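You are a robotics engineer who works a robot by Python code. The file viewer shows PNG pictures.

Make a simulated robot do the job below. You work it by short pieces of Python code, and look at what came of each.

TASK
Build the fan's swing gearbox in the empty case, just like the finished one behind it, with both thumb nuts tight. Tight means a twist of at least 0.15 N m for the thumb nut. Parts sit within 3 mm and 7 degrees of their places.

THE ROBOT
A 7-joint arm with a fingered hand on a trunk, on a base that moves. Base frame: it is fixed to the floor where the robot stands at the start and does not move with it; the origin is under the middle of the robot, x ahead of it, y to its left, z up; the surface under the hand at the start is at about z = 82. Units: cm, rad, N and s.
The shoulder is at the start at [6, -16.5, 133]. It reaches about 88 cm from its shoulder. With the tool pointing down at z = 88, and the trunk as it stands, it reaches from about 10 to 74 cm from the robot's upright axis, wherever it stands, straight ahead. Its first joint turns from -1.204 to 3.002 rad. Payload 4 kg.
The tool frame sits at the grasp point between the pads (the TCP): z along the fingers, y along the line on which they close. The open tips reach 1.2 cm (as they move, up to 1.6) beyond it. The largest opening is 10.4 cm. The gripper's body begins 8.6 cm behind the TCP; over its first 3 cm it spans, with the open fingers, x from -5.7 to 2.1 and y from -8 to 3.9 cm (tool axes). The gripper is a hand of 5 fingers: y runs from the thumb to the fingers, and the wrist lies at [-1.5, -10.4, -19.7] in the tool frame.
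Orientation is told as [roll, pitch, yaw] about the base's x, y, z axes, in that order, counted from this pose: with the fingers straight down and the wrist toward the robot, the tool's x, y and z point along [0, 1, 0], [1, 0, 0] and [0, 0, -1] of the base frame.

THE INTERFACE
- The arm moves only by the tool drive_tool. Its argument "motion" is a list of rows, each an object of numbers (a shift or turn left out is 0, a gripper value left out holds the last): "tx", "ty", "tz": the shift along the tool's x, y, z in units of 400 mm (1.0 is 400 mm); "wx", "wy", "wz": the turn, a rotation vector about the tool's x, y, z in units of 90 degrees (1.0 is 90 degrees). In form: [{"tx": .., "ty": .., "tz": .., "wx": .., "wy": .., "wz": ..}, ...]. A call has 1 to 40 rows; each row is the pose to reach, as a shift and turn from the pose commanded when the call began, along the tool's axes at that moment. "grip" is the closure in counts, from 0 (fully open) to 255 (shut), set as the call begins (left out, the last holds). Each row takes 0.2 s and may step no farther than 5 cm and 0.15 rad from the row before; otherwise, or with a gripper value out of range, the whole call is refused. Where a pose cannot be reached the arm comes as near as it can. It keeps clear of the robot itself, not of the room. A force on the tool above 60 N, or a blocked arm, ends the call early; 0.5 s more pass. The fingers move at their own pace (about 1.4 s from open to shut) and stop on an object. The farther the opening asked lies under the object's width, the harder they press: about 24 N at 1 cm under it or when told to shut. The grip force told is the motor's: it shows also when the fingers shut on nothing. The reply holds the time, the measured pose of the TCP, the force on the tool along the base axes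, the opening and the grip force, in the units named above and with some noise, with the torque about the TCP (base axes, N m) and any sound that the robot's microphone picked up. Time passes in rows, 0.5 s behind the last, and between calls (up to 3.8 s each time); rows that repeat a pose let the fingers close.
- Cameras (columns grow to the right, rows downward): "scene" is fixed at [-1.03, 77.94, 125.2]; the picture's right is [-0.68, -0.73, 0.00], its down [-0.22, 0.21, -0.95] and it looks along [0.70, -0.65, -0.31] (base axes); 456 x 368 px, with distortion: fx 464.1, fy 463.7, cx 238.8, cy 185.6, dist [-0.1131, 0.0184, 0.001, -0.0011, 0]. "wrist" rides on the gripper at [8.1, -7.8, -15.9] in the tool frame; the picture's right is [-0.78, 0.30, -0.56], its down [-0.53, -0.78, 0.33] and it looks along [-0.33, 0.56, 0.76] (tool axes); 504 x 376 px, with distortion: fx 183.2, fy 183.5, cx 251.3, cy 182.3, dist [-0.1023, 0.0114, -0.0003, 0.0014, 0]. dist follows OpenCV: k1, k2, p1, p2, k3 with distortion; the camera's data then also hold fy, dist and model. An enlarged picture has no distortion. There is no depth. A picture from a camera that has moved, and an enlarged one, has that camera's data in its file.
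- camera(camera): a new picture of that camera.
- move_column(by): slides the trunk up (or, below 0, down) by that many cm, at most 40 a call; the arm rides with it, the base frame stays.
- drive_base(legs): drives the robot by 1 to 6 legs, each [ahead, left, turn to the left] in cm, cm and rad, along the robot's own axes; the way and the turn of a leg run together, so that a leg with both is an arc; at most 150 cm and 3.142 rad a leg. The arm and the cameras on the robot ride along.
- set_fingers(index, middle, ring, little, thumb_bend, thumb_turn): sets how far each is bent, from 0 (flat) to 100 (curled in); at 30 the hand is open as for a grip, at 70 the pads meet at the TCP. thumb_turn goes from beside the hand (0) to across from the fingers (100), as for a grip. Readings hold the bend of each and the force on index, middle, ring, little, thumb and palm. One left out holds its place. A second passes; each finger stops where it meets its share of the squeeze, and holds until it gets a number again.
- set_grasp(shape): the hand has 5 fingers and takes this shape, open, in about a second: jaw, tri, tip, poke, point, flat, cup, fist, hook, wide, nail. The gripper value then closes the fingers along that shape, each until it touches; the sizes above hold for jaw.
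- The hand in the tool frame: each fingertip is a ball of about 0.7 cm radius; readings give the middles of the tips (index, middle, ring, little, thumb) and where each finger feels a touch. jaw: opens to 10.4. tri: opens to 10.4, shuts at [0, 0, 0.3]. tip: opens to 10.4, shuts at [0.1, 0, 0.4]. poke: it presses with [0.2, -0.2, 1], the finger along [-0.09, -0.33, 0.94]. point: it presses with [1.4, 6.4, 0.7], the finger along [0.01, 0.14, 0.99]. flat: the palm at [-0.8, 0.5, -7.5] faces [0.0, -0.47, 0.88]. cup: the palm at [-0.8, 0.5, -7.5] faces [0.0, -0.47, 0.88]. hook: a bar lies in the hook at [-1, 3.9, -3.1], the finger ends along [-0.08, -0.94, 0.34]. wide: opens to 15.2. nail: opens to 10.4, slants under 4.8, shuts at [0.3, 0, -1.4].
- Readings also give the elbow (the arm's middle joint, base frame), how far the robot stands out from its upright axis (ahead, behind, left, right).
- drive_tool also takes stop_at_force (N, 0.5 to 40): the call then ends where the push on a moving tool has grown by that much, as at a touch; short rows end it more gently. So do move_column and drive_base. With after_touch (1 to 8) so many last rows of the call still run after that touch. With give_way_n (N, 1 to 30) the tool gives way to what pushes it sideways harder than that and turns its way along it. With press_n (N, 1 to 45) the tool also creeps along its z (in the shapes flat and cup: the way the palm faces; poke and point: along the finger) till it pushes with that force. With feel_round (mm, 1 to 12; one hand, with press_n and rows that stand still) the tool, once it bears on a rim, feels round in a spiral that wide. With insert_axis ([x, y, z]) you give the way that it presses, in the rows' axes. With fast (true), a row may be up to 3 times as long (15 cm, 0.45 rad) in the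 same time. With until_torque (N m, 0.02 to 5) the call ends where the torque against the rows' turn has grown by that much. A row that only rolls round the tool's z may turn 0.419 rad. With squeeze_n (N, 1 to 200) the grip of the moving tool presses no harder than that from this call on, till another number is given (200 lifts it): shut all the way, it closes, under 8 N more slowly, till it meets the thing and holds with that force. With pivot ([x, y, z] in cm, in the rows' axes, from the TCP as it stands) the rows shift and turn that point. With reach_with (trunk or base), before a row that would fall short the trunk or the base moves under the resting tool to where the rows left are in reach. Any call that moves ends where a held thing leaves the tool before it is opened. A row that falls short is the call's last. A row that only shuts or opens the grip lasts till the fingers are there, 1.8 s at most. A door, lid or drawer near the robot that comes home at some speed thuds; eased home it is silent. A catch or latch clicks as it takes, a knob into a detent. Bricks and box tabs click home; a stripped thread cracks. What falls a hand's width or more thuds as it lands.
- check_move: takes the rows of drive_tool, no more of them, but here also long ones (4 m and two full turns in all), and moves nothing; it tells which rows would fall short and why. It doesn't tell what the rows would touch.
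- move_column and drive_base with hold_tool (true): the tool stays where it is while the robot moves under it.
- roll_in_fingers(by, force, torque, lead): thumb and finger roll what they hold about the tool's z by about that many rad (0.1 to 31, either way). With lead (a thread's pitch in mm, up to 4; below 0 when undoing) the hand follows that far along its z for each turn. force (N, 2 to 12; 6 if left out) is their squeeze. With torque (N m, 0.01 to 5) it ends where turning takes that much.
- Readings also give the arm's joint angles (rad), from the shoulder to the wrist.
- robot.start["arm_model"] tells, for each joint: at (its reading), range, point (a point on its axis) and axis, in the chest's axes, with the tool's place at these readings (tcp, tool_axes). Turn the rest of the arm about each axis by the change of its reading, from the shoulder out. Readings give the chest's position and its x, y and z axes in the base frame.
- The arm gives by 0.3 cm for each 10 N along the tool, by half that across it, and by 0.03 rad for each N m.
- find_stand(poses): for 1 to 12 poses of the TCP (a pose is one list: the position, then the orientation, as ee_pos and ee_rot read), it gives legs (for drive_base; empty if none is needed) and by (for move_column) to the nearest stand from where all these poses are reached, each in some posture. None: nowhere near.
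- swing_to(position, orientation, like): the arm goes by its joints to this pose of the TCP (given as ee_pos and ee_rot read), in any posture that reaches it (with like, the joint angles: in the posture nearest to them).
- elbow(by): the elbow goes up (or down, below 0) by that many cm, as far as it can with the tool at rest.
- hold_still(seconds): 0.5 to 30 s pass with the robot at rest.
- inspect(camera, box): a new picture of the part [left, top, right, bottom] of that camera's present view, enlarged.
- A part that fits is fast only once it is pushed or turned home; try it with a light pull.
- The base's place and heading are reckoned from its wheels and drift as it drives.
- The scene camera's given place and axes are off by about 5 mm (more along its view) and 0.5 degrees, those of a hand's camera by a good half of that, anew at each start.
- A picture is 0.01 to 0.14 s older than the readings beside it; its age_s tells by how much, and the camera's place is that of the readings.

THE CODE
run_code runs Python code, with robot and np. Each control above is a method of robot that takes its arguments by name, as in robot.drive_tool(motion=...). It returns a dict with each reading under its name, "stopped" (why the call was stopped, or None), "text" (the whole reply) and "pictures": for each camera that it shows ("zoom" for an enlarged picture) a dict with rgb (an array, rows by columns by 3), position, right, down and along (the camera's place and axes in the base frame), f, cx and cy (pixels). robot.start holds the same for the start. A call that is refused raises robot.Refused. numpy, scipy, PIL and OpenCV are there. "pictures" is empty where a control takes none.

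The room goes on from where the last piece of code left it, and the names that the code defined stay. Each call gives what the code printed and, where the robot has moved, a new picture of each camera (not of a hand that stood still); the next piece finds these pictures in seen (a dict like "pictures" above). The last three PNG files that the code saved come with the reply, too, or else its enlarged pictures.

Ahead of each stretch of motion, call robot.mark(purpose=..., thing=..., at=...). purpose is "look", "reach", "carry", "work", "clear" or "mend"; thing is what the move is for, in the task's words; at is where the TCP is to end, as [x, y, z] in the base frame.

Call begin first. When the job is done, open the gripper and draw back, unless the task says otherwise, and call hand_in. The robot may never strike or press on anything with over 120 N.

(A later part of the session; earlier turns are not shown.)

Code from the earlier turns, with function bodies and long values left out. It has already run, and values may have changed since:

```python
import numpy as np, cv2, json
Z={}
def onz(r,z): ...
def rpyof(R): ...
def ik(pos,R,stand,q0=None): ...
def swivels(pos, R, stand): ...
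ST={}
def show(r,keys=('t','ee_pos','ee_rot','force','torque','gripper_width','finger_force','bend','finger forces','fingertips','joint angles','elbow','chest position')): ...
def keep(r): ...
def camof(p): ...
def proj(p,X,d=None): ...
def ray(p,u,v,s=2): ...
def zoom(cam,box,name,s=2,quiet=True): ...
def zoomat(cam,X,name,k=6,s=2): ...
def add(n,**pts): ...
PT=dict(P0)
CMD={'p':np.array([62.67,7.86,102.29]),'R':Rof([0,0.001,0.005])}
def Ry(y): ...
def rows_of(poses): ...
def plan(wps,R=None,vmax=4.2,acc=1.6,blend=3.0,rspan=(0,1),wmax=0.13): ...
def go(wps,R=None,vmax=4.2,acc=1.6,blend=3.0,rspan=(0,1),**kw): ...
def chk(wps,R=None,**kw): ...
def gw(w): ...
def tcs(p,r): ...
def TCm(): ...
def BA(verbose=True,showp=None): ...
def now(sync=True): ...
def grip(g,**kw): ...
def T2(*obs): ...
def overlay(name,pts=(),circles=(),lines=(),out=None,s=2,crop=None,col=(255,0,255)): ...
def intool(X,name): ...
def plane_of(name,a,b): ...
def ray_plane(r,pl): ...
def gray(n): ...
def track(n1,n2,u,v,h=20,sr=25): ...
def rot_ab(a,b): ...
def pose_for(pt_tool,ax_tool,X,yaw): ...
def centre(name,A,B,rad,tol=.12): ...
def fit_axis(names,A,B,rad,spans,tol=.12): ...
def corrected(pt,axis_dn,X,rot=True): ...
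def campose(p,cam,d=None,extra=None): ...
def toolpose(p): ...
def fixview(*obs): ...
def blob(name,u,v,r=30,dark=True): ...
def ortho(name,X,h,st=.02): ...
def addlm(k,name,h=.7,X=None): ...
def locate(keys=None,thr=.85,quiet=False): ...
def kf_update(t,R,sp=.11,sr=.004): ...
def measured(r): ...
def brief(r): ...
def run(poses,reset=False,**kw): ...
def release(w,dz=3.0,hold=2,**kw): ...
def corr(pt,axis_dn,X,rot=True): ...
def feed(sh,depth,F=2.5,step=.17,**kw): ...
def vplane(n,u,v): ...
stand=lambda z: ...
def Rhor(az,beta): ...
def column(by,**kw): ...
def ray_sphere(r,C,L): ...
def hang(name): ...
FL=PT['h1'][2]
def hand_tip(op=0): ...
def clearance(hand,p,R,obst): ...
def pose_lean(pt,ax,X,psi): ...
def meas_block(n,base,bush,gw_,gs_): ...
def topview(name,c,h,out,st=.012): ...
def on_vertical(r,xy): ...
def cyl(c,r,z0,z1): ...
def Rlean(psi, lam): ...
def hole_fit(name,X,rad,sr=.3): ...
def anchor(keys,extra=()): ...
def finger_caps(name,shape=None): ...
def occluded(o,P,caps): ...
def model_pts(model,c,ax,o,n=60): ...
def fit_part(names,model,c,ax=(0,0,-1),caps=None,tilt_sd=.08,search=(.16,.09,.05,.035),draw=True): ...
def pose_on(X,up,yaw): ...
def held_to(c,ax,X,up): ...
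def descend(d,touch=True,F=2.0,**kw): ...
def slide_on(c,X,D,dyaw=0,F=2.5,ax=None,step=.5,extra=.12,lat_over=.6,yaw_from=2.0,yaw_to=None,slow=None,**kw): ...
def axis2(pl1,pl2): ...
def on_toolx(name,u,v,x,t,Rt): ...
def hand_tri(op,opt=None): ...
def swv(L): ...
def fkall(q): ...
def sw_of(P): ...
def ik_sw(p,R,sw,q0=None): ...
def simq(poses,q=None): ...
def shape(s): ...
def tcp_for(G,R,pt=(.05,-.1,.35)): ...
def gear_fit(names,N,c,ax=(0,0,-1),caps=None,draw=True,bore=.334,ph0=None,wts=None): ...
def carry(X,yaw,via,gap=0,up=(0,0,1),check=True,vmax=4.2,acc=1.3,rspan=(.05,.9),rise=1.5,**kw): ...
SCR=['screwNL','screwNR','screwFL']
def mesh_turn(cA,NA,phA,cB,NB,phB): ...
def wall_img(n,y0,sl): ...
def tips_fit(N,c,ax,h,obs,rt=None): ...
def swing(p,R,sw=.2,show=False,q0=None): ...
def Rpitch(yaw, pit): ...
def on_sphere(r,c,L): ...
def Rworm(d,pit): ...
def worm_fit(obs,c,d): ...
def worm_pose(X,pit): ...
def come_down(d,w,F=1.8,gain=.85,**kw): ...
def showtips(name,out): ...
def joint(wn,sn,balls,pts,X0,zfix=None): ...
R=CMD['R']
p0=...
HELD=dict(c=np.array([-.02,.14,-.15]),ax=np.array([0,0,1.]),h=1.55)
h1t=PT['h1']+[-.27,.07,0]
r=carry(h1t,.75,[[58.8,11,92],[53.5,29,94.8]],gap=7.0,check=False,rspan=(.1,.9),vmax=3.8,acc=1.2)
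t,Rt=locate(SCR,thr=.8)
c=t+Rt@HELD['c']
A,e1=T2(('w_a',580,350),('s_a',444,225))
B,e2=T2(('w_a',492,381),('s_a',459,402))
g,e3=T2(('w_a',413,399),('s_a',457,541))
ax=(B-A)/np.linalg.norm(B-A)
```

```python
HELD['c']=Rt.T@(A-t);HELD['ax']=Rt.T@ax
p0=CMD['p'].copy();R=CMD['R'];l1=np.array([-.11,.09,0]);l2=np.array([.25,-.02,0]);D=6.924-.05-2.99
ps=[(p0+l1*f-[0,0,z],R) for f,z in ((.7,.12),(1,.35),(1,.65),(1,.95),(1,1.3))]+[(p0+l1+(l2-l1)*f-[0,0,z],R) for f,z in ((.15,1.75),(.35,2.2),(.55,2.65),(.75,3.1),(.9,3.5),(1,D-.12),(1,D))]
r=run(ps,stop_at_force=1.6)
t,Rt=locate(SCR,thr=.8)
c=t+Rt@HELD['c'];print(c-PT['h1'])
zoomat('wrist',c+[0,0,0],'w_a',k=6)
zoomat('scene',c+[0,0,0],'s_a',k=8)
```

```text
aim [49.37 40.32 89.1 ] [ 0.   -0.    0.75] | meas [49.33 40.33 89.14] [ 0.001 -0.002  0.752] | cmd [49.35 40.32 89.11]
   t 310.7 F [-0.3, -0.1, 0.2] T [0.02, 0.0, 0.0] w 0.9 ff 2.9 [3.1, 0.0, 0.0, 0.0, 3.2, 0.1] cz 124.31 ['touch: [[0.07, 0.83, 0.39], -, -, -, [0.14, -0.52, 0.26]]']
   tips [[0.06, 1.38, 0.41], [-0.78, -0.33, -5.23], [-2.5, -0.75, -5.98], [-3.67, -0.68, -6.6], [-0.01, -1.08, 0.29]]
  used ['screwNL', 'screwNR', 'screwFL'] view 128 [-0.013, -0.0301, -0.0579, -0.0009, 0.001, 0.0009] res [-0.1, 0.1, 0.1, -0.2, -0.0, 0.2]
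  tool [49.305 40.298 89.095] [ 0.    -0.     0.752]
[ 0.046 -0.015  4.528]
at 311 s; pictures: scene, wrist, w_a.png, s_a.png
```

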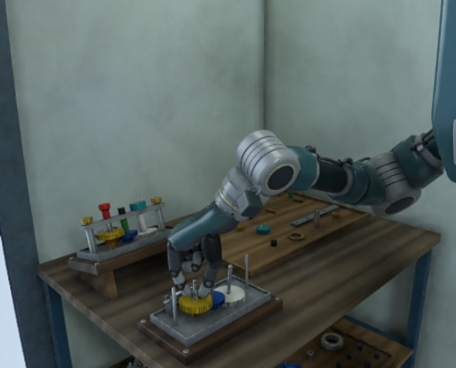

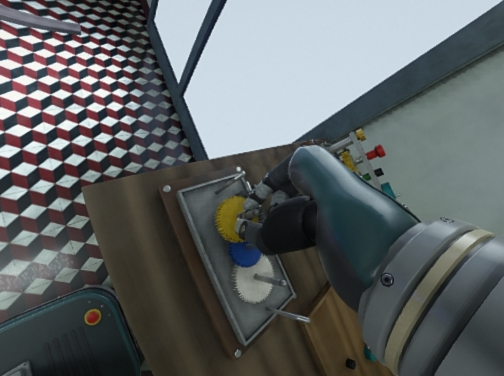

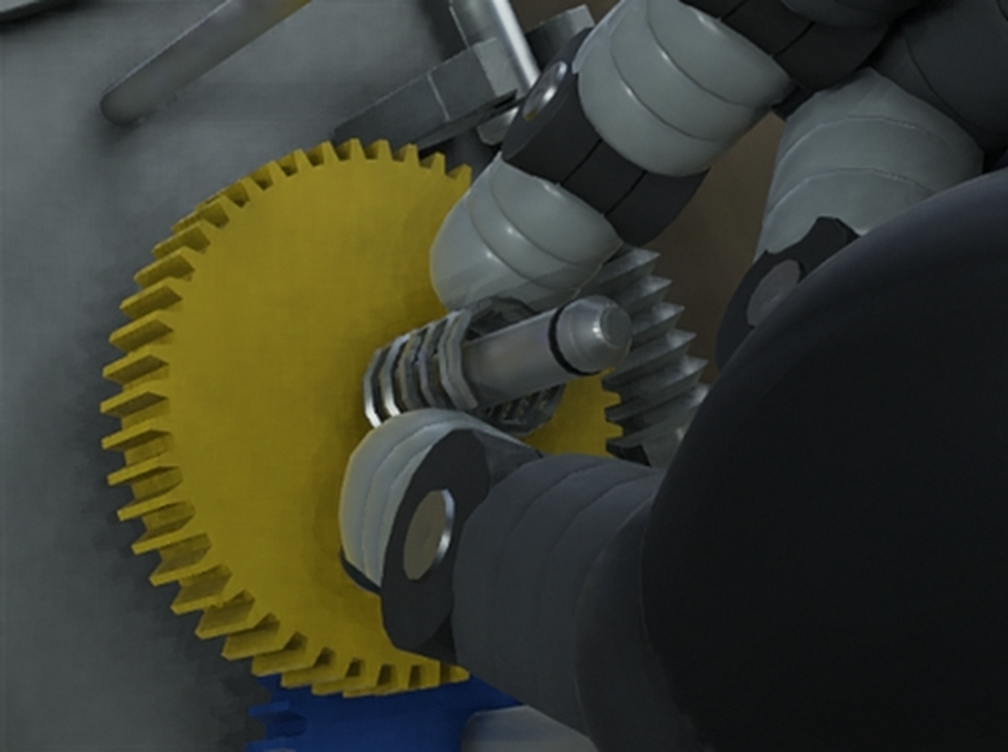

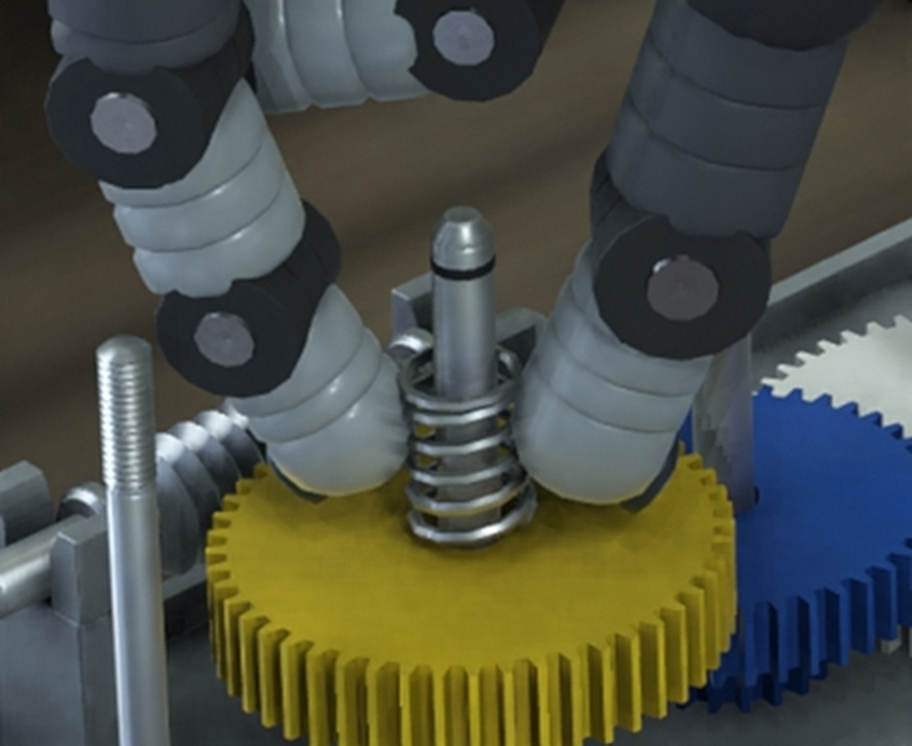

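```python
print(T2(('w_a',614,327),('s_a',461,214))[0]-np.array(PT['h1'] if len(PT['h1'])==3 else list(PT['h1'])+[FL]))
print(CMD, ST if not isinstance(ST,dict) else {k:ST[k] for k in ST if k not in ('text','pictures')})
import inspect as _i
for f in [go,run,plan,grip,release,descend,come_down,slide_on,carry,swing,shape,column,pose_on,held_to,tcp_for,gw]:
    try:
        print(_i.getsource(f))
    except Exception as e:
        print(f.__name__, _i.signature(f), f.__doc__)
```

```text
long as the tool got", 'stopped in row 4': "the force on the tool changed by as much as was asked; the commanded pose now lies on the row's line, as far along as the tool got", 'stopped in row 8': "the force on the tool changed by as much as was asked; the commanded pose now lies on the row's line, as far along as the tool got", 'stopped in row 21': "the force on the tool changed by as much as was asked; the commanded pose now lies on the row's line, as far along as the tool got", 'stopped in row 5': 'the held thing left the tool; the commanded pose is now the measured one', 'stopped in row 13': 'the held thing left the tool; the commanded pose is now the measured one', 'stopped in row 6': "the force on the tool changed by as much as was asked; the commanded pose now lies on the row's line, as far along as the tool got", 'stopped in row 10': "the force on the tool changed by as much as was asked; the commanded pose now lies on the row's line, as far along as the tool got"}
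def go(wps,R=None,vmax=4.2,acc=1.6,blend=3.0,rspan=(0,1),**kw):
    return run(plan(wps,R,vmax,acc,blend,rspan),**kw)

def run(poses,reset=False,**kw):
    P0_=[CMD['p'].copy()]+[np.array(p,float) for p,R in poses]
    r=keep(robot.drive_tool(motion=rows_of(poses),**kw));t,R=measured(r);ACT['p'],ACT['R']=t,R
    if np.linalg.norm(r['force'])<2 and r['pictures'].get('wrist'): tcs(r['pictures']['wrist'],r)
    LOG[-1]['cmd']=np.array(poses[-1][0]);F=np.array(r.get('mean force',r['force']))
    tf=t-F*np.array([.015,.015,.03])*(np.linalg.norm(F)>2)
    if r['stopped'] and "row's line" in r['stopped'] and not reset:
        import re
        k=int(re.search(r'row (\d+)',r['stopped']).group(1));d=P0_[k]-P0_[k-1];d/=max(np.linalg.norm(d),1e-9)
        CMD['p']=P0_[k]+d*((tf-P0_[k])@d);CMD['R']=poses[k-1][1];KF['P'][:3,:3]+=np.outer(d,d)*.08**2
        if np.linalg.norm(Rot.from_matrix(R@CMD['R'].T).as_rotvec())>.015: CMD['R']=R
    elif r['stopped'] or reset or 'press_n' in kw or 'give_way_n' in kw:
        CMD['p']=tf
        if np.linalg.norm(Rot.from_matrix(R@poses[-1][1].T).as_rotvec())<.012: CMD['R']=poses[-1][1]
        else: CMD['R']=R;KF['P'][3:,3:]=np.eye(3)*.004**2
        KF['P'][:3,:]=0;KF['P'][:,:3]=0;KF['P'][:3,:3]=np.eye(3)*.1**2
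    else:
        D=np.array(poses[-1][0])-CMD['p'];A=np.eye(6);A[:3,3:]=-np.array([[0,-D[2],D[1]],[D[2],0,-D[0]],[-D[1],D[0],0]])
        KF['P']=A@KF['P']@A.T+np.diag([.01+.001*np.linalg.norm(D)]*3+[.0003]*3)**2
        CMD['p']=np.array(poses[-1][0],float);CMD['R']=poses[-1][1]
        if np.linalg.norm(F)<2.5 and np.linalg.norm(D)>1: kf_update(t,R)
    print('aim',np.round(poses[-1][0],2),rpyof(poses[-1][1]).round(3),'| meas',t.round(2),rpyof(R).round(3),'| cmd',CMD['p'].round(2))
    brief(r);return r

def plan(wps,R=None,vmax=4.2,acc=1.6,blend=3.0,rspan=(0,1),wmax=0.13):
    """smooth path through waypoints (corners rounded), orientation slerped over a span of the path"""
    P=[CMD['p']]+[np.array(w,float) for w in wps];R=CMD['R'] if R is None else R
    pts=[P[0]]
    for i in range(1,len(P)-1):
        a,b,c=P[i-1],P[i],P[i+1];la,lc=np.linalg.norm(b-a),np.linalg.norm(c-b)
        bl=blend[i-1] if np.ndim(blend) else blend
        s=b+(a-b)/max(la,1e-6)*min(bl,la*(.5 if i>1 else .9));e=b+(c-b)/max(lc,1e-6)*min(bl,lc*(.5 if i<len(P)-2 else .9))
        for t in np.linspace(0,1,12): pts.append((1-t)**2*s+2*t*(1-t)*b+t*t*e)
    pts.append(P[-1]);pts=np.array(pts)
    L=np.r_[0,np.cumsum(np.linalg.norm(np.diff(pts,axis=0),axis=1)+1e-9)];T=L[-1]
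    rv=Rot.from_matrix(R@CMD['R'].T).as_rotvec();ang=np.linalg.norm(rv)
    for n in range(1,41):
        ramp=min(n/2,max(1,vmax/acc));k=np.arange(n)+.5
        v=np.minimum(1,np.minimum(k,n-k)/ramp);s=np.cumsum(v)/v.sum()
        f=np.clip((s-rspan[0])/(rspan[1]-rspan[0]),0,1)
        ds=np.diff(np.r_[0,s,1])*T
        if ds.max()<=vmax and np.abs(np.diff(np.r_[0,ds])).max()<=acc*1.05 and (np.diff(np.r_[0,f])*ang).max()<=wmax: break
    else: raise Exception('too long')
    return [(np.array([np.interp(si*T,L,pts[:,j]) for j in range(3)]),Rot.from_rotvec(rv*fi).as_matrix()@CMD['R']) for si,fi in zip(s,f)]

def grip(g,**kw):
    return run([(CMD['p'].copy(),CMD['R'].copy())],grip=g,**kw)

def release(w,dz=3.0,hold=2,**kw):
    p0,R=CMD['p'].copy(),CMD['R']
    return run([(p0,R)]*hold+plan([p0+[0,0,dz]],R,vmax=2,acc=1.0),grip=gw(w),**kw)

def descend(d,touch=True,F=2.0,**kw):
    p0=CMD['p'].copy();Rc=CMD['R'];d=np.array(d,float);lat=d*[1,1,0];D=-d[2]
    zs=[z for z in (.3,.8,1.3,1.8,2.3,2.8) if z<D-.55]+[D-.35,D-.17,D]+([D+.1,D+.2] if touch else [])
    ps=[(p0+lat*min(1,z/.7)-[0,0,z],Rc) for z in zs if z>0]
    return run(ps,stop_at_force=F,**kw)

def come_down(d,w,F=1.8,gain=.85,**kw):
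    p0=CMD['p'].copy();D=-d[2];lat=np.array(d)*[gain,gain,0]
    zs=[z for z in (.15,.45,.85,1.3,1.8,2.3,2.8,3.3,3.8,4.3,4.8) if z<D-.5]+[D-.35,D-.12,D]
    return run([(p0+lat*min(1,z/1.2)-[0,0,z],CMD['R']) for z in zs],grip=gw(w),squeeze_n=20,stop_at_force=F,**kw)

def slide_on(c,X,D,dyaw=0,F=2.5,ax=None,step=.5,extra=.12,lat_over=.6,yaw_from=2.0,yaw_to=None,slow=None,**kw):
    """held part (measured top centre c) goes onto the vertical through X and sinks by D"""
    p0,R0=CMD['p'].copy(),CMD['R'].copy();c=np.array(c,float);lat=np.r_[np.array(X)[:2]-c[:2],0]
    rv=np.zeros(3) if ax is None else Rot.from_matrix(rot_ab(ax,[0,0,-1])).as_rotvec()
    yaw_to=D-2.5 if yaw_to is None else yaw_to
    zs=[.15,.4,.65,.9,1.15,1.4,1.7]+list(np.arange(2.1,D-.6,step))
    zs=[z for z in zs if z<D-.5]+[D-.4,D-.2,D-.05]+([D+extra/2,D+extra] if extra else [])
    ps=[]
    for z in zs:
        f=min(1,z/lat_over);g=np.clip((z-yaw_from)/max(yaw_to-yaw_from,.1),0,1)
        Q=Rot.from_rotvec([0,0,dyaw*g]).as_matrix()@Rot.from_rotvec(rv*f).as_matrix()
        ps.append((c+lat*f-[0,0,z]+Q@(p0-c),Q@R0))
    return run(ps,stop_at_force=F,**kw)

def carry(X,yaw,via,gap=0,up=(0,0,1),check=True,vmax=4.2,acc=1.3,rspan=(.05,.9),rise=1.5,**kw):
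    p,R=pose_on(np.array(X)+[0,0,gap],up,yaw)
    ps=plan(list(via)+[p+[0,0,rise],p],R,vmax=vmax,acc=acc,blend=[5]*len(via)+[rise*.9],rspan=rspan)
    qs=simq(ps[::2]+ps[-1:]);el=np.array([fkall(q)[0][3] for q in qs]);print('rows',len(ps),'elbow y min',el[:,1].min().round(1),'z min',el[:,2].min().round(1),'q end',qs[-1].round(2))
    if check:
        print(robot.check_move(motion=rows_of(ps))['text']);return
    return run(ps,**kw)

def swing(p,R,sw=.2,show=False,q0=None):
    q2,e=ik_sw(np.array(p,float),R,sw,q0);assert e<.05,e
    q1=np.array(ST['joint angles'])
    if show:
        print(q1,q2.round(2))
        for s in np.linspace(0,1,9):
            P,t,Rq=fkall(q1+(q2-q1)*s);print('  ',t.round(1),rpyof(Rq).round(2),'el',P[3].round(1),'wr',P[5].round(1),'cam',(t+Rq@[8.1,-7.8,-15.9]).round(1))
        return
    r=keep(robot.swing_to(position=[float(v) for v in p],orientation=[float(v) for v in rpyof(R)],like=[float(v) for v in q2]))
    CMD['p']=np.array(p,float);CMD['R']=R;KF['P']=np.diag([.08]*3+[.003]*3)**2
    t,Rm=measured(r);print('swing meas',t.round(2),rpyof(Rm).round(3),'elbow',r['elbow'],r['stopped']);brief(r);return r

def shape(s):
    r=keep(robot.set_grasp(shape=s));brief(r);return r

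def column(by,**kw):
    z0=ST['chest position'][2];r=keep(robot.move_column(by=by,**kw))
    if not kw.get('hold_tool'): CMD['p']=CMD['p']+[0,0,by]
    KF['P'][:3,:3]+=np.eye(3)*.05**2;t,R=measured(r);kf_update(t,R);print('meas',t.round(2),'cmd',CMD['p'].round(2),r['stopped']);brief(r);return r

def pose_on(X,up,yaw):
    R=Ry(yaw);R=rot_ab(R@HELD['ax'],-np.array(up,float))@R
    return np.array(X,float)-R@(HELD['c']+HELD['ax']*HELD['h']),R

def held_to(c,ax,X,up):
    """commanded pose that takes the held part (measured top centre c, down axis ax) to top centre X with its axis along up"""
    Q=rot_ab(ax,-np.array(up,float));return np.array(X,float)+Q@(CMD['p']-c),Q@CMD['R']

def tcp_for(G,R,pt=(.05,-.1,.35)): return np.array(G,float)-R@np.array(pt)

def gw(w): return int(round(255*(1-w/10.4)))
at 311 s; pictures: none, as the robot has not moved
```

```python
X,e=T2(('w_a',614,327),('s_a',461,214));print(X,e,X-np.array(PT['h1']),PT['h1'])
print(CMD['p'],rpyof(CMD['R']))
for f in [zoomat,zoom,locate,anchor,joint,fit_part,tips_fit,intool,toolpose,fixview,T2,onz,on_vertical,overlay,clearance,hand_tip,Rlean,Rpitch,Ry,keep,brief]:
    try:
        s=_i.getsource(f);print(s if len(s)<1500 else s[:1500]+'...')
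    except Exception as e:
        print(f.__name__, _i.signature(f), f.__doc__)
```

```text
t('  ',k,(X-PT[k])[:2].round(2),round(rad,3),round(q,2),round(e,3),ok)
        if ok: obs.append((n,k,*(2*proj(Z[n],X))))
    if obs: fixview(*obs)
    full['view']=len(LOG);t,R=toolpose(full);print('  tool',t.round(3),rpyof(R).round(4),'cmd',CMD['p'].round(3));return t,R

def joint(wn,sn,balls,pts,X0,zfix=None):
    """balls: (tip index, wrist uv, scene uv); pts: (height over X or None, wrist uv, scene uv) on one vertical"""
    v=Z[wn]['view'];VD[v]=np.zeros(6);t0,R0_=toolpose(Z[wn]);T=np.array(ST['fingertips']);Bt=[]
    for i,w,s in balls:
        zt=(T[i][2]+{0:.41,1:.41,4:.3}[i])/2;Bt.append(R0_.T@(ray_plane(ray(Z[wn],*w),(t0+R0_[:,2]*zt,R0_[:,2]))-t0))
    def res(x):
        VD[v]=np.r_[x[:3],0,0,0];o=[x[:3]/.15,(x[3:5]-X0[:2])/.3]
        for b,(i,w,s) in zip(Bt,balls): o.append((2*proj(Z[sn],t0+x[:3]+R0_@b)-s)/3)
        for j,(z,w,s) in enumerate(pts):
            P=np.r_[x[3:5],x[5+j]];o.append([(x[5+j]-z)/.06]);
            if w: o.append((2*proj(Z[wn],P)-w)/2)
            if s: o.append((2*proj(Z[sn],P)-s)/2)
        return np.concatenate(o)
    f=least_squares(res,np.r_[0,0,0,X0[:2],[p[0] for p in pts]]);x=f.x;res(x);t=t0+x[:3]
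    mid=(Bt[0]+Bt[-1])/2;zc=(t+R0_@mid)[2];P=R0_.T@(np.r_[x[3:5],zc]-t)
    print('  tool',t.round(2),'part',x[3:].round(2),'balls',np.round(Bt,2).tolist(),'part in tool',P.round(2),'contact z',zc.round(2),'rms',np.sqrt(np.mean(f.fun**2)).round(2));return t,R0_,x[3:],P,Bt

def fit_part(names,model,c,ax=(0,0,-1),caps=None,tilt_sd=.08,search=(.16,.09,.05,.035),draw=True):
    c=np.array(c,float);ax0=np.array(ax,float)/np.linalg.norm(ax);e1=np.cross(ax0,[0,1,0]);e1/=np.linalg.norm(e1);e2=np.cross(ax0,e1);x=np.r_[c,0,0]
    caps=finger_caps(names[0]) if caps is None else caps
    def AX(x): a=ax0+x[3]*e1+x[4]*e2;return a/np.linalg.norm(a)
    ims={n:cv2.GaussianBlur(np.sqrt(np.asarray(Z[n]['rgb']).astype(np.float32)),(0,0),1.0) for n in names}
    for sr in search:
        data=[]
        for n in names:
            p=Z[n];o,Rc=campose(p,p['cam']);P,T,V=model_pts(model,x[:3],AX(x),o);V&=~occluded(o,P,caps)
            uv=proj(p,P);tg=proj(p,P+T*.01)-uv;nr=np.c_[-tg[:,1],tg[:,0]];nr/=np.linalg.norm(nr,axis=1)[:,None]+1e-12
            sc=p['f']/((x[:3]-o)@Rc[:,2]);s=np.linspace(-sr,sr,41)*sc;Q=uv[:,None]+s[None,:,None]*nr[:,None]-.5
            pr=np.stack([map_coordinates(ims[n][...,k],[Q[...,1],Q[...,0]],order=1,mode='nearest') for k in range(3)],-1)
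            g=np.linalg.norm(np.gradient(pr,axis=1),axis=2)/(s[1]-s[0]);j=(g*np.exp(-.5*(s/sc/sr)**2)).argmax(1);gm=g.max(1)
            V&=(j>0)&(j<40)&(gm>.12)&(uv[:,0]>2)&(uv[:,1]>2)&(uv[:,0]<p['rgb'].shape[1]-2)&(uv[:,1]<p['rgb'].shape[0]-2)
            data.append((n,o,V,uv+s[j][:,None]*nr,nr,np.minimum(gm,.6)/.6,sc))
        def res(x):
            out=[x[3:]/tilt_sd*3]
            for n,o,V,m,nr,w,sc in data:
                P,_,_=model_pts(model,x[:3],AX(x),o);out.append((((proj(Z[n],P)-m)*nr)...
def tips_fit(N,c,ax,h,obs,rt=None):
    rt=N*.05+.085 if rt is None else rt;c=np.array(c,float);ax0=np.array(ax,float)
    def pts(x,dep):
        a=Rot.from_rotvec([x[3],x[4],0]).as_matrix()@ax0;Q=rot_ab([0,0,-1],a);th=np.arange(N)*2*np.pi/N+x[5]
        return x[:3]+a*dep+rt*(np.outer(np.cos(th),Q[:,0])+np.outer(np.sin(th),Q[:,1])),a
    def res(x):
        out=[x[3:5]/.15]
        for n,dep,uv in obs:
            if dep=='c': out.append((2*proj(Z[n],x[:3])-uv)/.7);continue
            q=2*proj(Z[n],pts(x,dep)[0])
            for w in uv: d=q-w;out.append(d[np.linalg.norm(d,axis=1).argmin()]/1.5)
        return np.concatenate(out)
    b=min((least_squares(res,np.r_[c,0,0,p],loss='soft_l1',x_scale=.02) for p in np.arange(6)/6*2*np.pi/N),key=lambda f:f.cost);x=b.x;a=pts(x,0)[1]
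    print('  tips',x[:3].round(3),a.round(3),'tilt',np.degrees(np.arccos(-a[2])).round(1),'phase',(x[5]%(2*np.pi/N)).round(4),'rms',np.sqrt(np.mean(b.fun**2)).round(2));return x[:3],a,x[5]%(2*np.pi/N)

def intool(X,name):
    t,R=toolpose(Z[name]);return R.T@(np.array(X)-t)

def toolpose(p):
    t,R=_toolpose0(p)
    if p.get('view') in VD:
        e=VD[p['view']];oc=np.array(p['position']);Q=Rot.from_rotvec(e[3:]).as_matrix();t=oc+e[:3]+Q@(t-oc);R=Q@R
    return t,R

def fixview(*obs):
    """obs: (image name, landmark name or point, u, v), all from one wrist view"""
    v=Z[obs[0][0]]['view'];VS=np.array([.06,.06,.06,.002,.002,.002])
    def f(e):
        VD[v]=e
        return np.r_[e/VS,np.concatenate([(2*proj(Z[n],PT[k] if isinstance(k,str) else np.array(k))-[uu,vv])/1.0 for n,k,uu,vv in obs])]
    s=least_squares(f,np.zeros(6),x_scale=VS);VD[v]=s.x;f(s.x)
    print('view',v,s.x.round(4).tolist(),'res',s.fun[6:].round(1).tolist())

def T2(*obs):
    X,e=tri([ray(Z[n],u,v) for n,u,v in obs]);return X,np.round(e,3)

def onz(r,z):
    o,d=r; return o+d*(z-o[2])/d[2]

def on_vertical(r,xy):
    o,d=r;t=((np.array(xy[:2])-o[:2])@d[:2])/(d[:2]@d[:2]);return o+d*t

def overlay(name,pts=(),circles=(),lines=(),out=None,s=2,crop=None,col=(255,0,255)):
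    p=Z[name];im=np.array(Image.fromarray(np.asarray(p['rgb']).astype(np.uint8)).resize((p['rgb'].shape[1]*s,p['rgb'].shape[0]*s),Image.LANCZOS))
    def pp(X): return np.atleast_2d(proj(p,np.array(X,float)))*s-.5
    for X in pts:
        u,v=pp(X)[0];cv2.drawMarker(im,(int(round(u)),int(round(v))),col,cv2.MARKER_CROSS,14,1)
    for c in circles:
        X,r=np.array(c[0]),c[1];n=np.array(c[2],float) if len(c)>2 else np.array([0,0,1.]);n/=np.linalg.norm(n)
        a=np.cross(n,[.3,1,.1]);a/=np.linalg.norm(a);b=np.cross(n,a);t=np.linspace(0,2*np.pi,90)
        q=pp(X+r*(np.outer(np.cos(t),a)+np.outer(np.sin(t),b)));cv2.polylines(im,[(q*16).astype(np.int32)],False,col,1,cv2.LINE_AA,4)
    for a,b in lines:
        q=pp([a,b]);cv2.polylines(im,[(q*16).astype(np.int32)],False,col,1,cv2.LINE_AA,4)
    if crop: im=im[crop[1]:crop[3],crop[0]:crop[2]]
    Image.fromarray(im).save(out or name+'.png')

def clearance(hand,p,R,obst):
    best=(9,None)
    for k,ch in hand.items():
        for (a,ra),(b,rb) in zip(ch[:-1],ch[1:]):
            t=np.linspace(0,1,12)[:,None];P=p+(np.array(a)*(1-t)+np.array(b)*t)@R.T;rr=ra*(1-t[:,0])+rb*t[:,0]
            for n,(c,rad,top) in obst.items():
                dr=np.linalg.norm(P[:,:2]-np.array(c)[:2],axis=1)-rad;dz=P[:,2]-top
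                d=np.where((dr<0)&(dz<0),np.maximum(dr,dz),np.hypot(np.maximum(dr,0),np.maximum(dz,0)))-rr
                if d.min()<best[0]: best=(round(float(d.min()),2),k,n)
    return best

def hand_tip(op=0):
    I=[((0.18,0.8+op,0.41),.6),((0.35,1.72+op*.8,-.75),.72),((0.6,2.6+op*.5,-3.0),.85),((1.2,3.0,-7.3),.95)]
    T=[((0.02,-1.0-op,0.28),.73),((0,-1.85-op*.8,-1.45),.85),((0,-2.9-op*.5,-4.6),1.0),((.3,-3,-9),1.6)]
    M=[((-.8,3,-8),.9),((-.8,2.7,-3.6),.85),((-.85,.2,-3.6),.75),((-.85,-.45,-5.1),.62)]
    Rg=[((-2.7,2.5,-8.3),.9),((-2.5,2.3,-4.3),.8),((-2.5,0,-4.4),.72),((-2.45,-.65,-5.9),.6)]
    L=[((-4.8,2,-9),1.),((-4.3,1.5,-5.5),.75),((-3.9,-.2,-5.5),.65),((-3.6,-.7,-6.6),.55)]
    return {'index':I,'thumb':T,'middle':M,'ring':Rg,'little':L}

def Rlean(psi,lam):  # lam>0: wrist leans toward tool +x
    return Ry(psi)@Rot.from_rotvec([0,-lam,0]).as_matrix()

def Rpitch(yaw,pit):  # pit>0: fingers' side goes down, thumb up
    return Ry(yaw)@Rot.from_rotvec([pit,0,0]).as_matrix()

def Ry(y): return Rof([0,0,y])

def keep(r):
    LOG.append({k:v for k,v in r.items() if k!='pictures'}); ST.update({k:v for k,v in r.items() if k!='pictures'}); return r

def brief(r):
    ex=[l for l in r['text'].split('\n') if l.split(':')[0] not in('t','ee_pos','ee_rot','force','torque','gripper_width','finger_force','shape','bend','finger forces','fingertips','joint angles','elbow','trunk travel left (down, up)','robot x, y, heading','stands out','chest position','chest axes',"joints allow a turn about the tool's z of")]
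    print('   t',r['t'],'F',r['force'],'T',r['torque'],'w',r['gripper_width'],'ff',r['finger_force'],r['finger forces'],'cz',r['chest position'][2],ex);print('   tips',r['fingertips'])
at 311 s; pictures: none, as the robot has not moved
```

```python
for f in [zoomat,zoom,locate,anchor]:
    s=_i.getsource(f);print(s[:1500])
X,e=T2(('w_a',614,327),('s_a',461,214));print(X,e,X-np.array(PT['h1']),PT['h1'])
print(CMD['p'],rpyof(CMD['R']),HELD)
print({k:np.round(v,2).tolist() for k,v in PT.items()})
```

```text
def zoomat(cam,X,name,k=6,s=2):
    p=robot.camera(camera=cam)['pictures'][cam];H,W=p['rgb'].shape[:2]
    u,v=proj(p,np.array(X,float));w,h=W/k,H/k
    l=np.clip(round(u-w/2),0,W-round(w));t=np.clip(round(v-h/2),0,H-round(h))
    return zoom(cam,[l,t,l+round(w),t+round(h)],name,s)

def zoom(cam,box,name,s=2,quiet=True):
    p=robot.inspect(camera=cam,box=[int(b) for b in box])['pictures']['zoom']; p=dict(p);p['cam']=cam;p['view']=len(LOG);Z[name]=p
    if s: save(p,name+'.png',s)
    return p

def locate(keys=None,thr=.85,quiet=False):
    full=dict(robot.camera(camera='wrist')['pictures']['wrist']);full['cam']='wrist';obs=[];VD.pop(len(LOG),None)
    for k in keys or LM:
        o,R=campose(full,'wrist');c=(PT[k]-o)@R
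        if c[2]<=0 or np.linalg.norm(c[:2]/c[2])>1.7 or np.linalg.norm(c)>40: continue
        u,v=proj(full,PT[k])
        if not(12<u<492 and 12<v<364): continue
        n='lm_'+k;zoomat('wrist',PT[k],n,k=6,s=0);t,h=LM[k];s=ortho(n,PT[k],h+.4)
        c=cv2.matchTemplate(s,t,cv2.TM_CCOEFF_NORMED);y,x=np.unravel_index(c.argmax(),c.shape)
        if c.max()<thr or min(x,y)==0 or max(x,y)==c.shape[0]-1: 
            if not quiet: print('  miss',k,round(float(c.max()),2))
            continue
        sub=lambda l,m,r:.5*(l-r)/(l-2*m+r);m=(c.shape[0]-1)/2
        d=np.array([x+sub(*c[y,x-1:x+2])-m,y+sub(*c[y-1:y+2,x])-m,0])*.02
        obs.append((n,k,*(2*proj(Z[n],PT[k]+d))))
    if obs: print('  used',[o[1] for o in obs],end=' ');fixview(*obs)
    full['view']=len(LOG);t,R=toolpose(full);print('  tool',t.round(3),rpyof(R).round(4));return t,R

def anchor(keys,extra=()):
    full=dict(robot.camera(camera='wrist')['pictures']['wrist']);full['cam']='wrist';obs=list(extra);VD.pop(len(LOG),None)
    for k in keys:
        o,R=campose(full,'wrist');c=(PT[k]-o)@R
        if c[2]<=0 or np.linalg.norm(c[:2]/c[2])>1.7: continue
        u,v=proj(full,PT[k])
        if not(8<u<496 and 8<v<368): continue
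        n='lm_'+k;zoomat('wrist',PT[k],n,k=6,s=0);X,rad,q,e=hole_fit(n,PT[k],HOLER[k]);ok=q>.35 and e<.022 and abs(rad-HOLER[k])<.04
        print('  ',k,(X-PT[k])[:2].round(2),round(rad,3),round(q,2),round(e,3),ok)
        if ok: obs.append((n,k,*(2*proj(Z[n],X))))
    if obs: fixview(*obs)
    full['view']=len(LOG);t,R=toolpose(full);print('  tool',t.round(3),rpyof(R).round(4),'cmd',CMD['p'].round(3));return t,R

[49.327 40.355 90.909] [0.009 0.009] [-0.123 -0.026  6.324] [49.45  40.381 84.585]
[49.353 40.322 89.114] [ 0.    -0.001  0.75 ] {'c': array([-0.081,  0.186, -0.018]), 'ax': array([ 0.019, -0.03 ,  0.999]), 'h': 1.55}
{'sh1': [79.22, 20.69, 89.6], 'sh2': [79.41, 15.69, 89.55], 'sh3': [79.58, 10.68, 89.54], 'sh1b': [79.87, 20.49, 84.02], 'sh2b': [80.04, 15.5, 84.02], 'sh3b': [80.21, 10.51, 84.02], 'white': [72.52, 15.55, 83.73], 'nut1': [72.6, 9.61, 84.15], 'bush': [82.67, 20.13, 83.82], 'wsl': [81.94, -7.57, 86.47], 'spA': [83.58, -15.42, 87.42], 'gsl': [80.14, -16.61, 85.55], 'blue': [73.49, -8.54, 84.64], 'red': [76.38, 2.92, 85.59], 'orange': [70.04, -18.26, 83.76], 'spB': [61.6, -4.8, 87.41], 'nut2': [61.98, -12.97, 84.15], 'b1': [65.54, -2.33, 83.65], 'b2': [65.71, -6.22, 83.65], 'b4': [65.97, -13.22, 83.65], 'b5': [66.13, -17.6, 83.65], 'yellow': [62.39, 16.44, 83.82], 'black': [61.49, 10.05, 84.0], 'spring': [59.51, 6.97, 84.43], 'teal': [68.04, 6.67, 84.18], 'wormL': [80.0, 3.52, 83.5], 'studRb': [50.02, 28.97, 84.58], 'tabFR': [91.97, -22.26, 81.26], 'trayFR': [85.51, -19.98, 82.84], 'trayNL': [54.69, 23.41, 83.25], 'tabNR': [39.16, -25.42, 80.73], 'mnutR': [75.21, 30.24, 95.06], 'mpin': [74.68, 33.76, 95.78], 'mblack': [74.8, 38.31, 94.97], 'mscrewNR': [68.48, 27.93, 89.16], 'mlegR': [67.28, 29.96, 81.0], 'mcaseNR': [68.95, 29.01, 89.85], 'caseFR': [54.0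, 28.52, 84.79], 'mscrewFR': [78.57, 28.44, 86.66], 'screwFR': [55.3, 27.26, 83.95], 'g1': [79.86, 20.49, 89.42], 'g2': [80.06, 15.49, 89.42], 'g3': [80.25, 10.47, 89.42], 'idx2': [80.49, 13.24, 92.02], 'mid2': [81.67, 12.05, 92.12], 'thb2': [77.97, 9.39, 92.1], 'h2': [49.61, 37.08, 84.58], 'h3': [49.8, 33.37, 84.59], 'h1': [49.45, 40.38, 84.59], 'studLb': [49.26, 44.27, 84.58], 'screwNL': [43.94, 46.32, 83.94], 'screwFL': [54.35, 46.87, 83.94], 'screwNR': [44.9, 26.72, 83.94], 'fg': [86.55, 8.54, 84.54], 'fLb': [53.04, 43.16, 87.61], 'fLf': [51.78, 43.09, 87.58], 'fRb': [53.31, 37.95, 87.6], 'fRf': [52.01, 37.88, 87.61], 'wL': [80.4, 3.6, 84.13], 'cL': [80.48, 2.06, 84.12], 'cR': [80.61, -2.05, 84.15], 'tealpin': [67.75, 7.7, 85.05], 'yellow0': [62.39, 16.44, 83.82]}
at 311 s; pictures: none, as the robot has not moved
```

View /tmp/w_a.png

```text
The path /tmp/w_a.png does not exist. Please provide a valid path.
```

```python
robot.mark(purpose='carry',thing='spring',at=[49.45,40.34,89.08])
run([(CMD['p']+[.10,.02,-.04],CMD['R'])],stop_at_force=2.5)
t,R=locate(SCR,thr=.8,quiet=True)
zoomat('wrist',PT['h1']+[0,0,5.2],'w_a',k=4);zoomat('scene',PT['h1']+[0,0,5.2],'s_a',k=6)
for n in ['w_a','s_a']: print(n,2*proj(Z[n],PT['h1']+[0,0,6.32]))
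```

```text
aim [49.45 40.34 89.07] [ 0.    -0.001  0.75 ] | meas [49.35 40.37 89.12] [ 0.001 -0.002  0.752] | cmd [49.45 40.34 89.07]
   t 311.2 F [-0.3, 0.9, 0.3] T [0.04, -0.03, 0.0] w 0.9 ff 2.9 [3.2, 0.1, 0.1, 0.0, 3.1, 0.0] cz 124.31 ['touch: [[0.18, 0.79, 0.4], -, -, -, [0.15, -0.48, 0.26]]']
   tips [[0.06, 1.38, 0.41], [-0.78, -0.33, -5.23], [-2.5, -0.75, -5.98], [-3.67, -0.68, -6.6], [-0.01, -1.08, 0.29]]
  used ['screwNL', 'screwNR', 'screwFL'] view 129 [-0.0132, -0.0364, -0.0649, -0.0012, 0.0013, 0.0007] res [-0.2, -0.0, 0.2, -0.2, -0.0, 0.4]
  tool [49.318 40.329 89.074] [ 0.001 -0.     0.752]
w_a [561.472 339.374]
s_a [459.745 292.382]
at 311 s; pictures: scene, wrist, w_a.png, s_a.png
```

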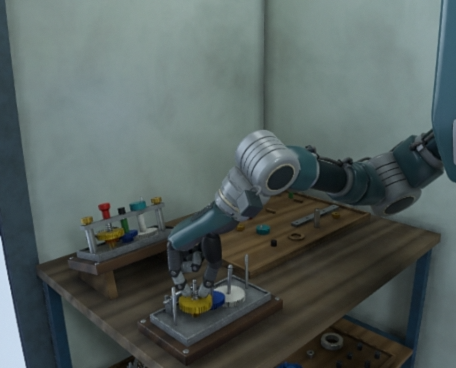

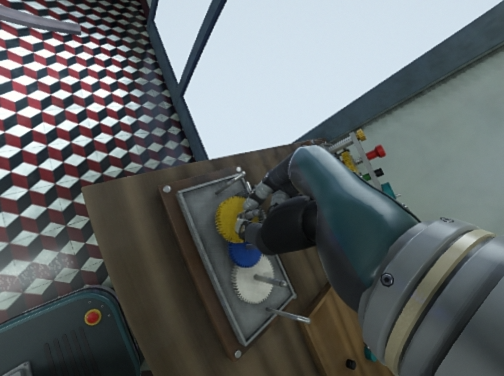

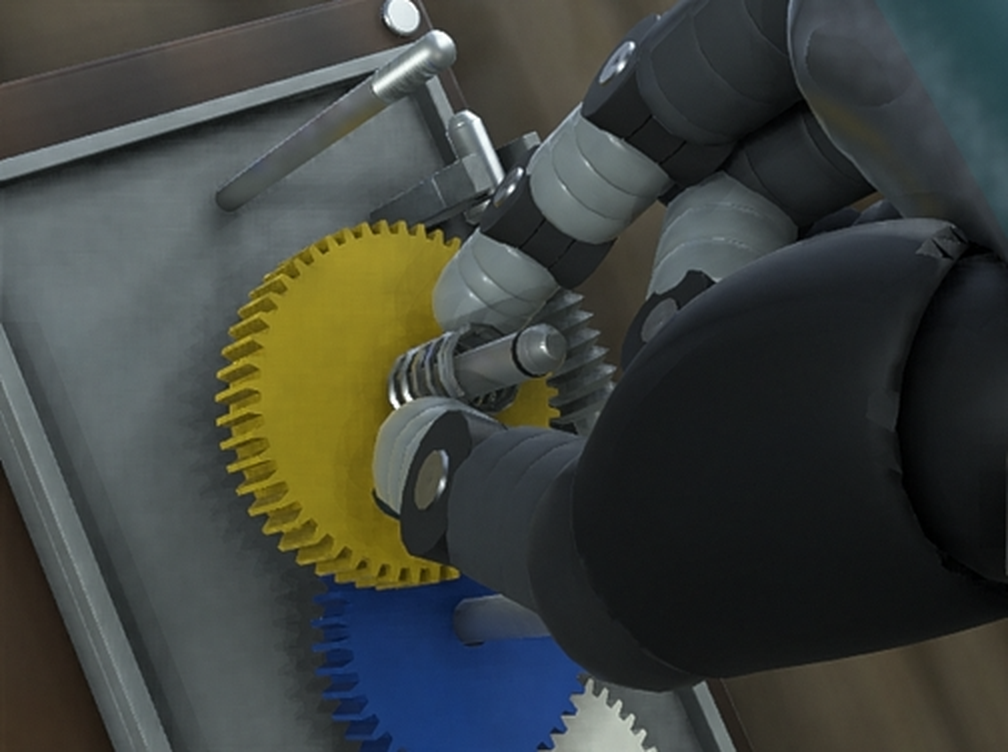

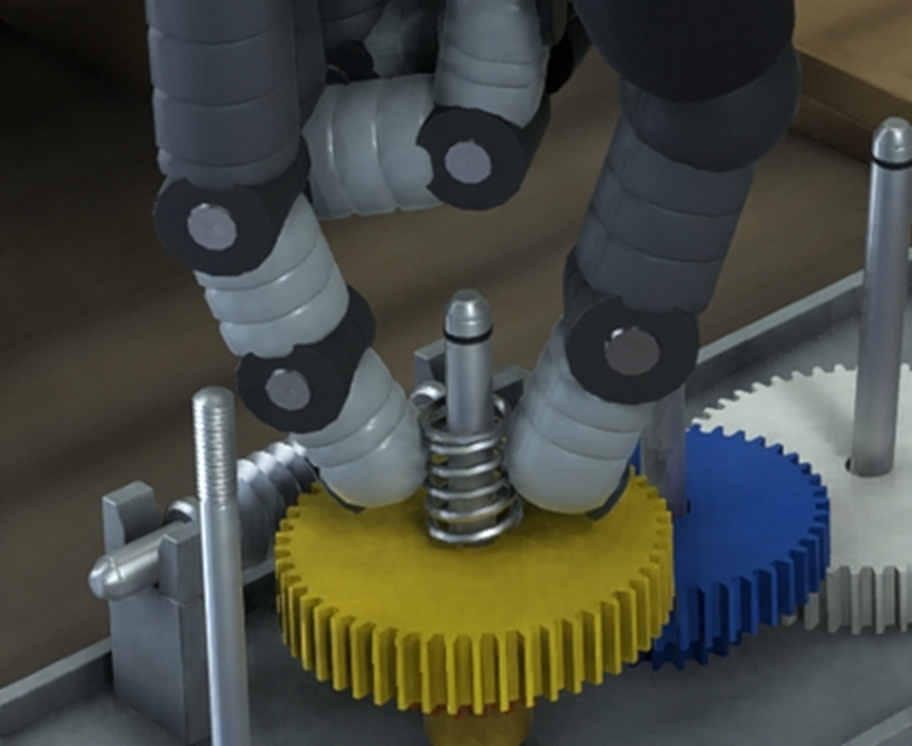

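```python
X,e=T2(('w_a',547,345),('s_a',467,295));print(X-PT['h1'],e)
if X[0]-PT['h1'][0]<-.08:
    run([(CMD['p']+[.12,.0,-.02],CMD['R'])],stop_at_force=2.5)
    t,R=locate(SCR,thr=.8,quiet=True)
    zoomat('wrist',PT['h1']+[0,0,5.2],'w_a',k=4);zoomat('scene',PT['h1']+[0,0,5.2],'s_a',k=6)
    for n in ['w_a','s_a']: print(n,2*proj(Z[n],PT['h1']+[0,0,6.32]))
```

```text
[-0.234  0.024  6.363] [0.037 0.037]
aim [49.57 40.34 89.05] [ 0.    -0.001  0.75 ] | meas [49.53 40.43 88.96] [ 0.001 -0.001  0.751] | cmd [49.57 40.34 89.05]
   t 311.7 F [-0.3, 0.2, -0.1] T [-0.01, 0.0, -0.01] w 0.9 ff 3.0 [3.2, 0.0, 0.0, 0.0, 3.2, 0.0] cz 124.31 ['touch: [[0.07, 0.81, 0.43], -, -, -, [0.09, -0.48, 0.31]]']
   tips [[0.06, 1.38, 0.41], [-0.78, -0.33, -5.23], [-2.5, -0.75, -5.98], [-3.67, -0.68, -6.6], [-0.01, -1.08, 0.29]]
  used ['screwNL', 'screwNR', 'screwFL'] view 130 [-0.0542, 0.0264, 0.1498, -0.0012, 0.0001, 0.0017] res [-0.4, -0.4, 0.5, 0.3, 0.1, -0.0]
  tool [49.517 40.402 89.028] [ 0.001 -0.     0.752]
w_a [554.185 349.194]
s_a [459.745 292.382]
at 312 s; pictures: scene, wrist, w_a.png, s_a.png
```

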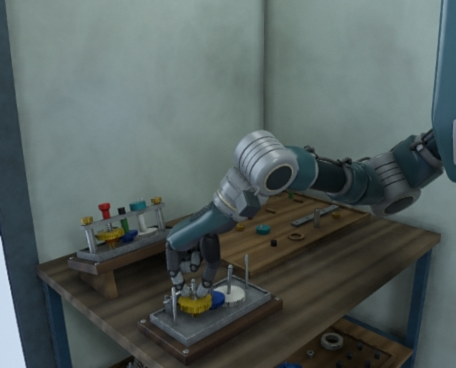

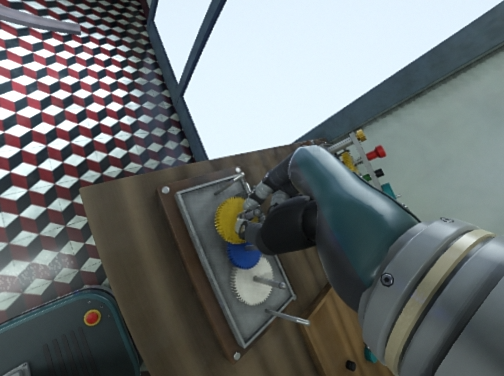

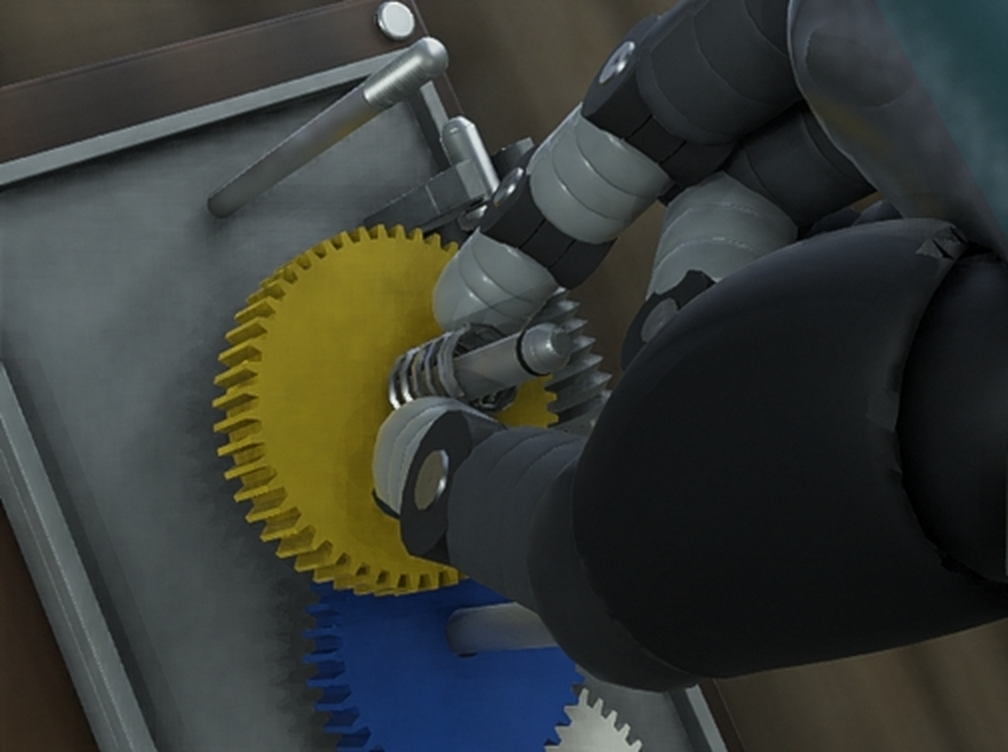

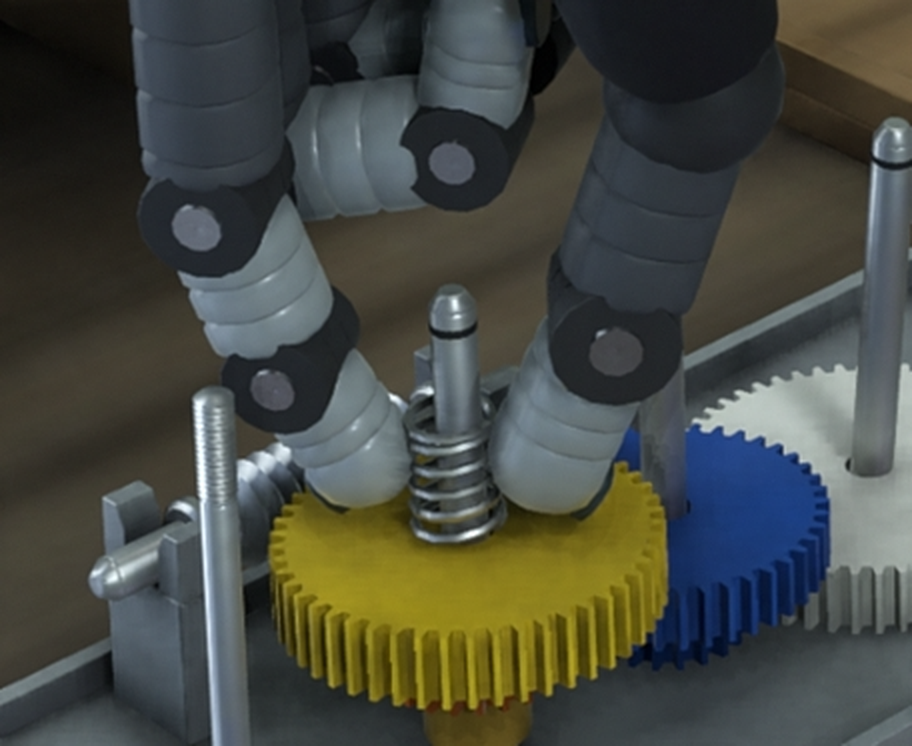

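```python
X,e=T2(('w_a',557,343),('s_a',452,290));print(X-PT['h1'],e)
robot.mark(purpose='clear',thing='spring',at=[49.57,40.34,94.2])
p0,R=CMD['p'].copy(),CMD['R']
run([(p0,R)]*2+plan([p0+[0,0,5.2]],R,vmax=2.2,acc=.9),grip=gw(2.1),squeeze_n=20)
t,R=locate(SCR,thr=.8,quiet=True)
zoomat('wrist',PT['h1']+[0,0,4.2],'w_a',k=4);zoomat('scene',PT['h2']+[0,0,3.5],'s_a',k=5)
for n in ['w_a','s_a']: print(n,2*proj(Z[n],PT['h1']+[0,0,6.32]))
for yaw in (-.3,-.15,0):
    Rg=Ry(yaw);p=tcp_for(PT['spA']-[0,0,.75],Rg);print(yaw,p.round(2),clearance(hand_tip(1.2),p,Rg,{'g':(PT['gsl'],.64,85.55),'w':(PT['wsl'],.64,86.47)}))
    print(swivels(p,Rg,stand(124)))
```

```text
[0.069 0.06  6.342] [0.009 0.009]
aim [49.57 40.34 94.25] [ 0.    -0.001  0.75 ] | meas [49.55 40.31 94.22] [ 0.001 -0.002  0.75 ] | cmd [49.57 40.33 94.25]
   t 314.4 F [0.6, -0.1, -0.1] T [-0.01, 0.04, 0.04] w 1.98 ff 0.1 [0.0, 0.0, 0.0, 0.0, 0.1, 0.1] cz 124.15 []
   tips [[0.07, 1.83, 0.4], [-0.92, -0.36, -4.62], [-2.5, -0.72, -5.56], [-3.73, -0.82, -6.22], [0.01, -1.83, 0.34]]
  used ['screwNL', 'screwNR', 'screwFL'] view 131 [-0.0524, 0.0583, 0.056, 0.0016, 0.0006, 0.0007] res [-0.3, -0.1, 0.1, 0.1, 0.2, -0.2]
  tool [49.522 40.288 94.259] [ 0.001 -0.003  0.753]
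w_a [584.404 346.004]
s_a [295.018 280.906]
-0.3 [ 83.67 -15.49  87.02] (1.31, 'thumb', 'g')
(np.float64(60.2), [1.08, 1.06, 1.0])
-0.15 [ 83.68 -15.48  87.02] (1.09, 'thumb', 'g')
(np.float64(60.5), [1.07, 1.04, 0.96])
0 [ 83.68 -15.47  87.02] (0.92, 'thumb', 'g')
(np.float64(61.0), [1.08, 1.02, 0.93])
at 314 s; pictures: scene, wrist, w_a.png, s_a.png
```

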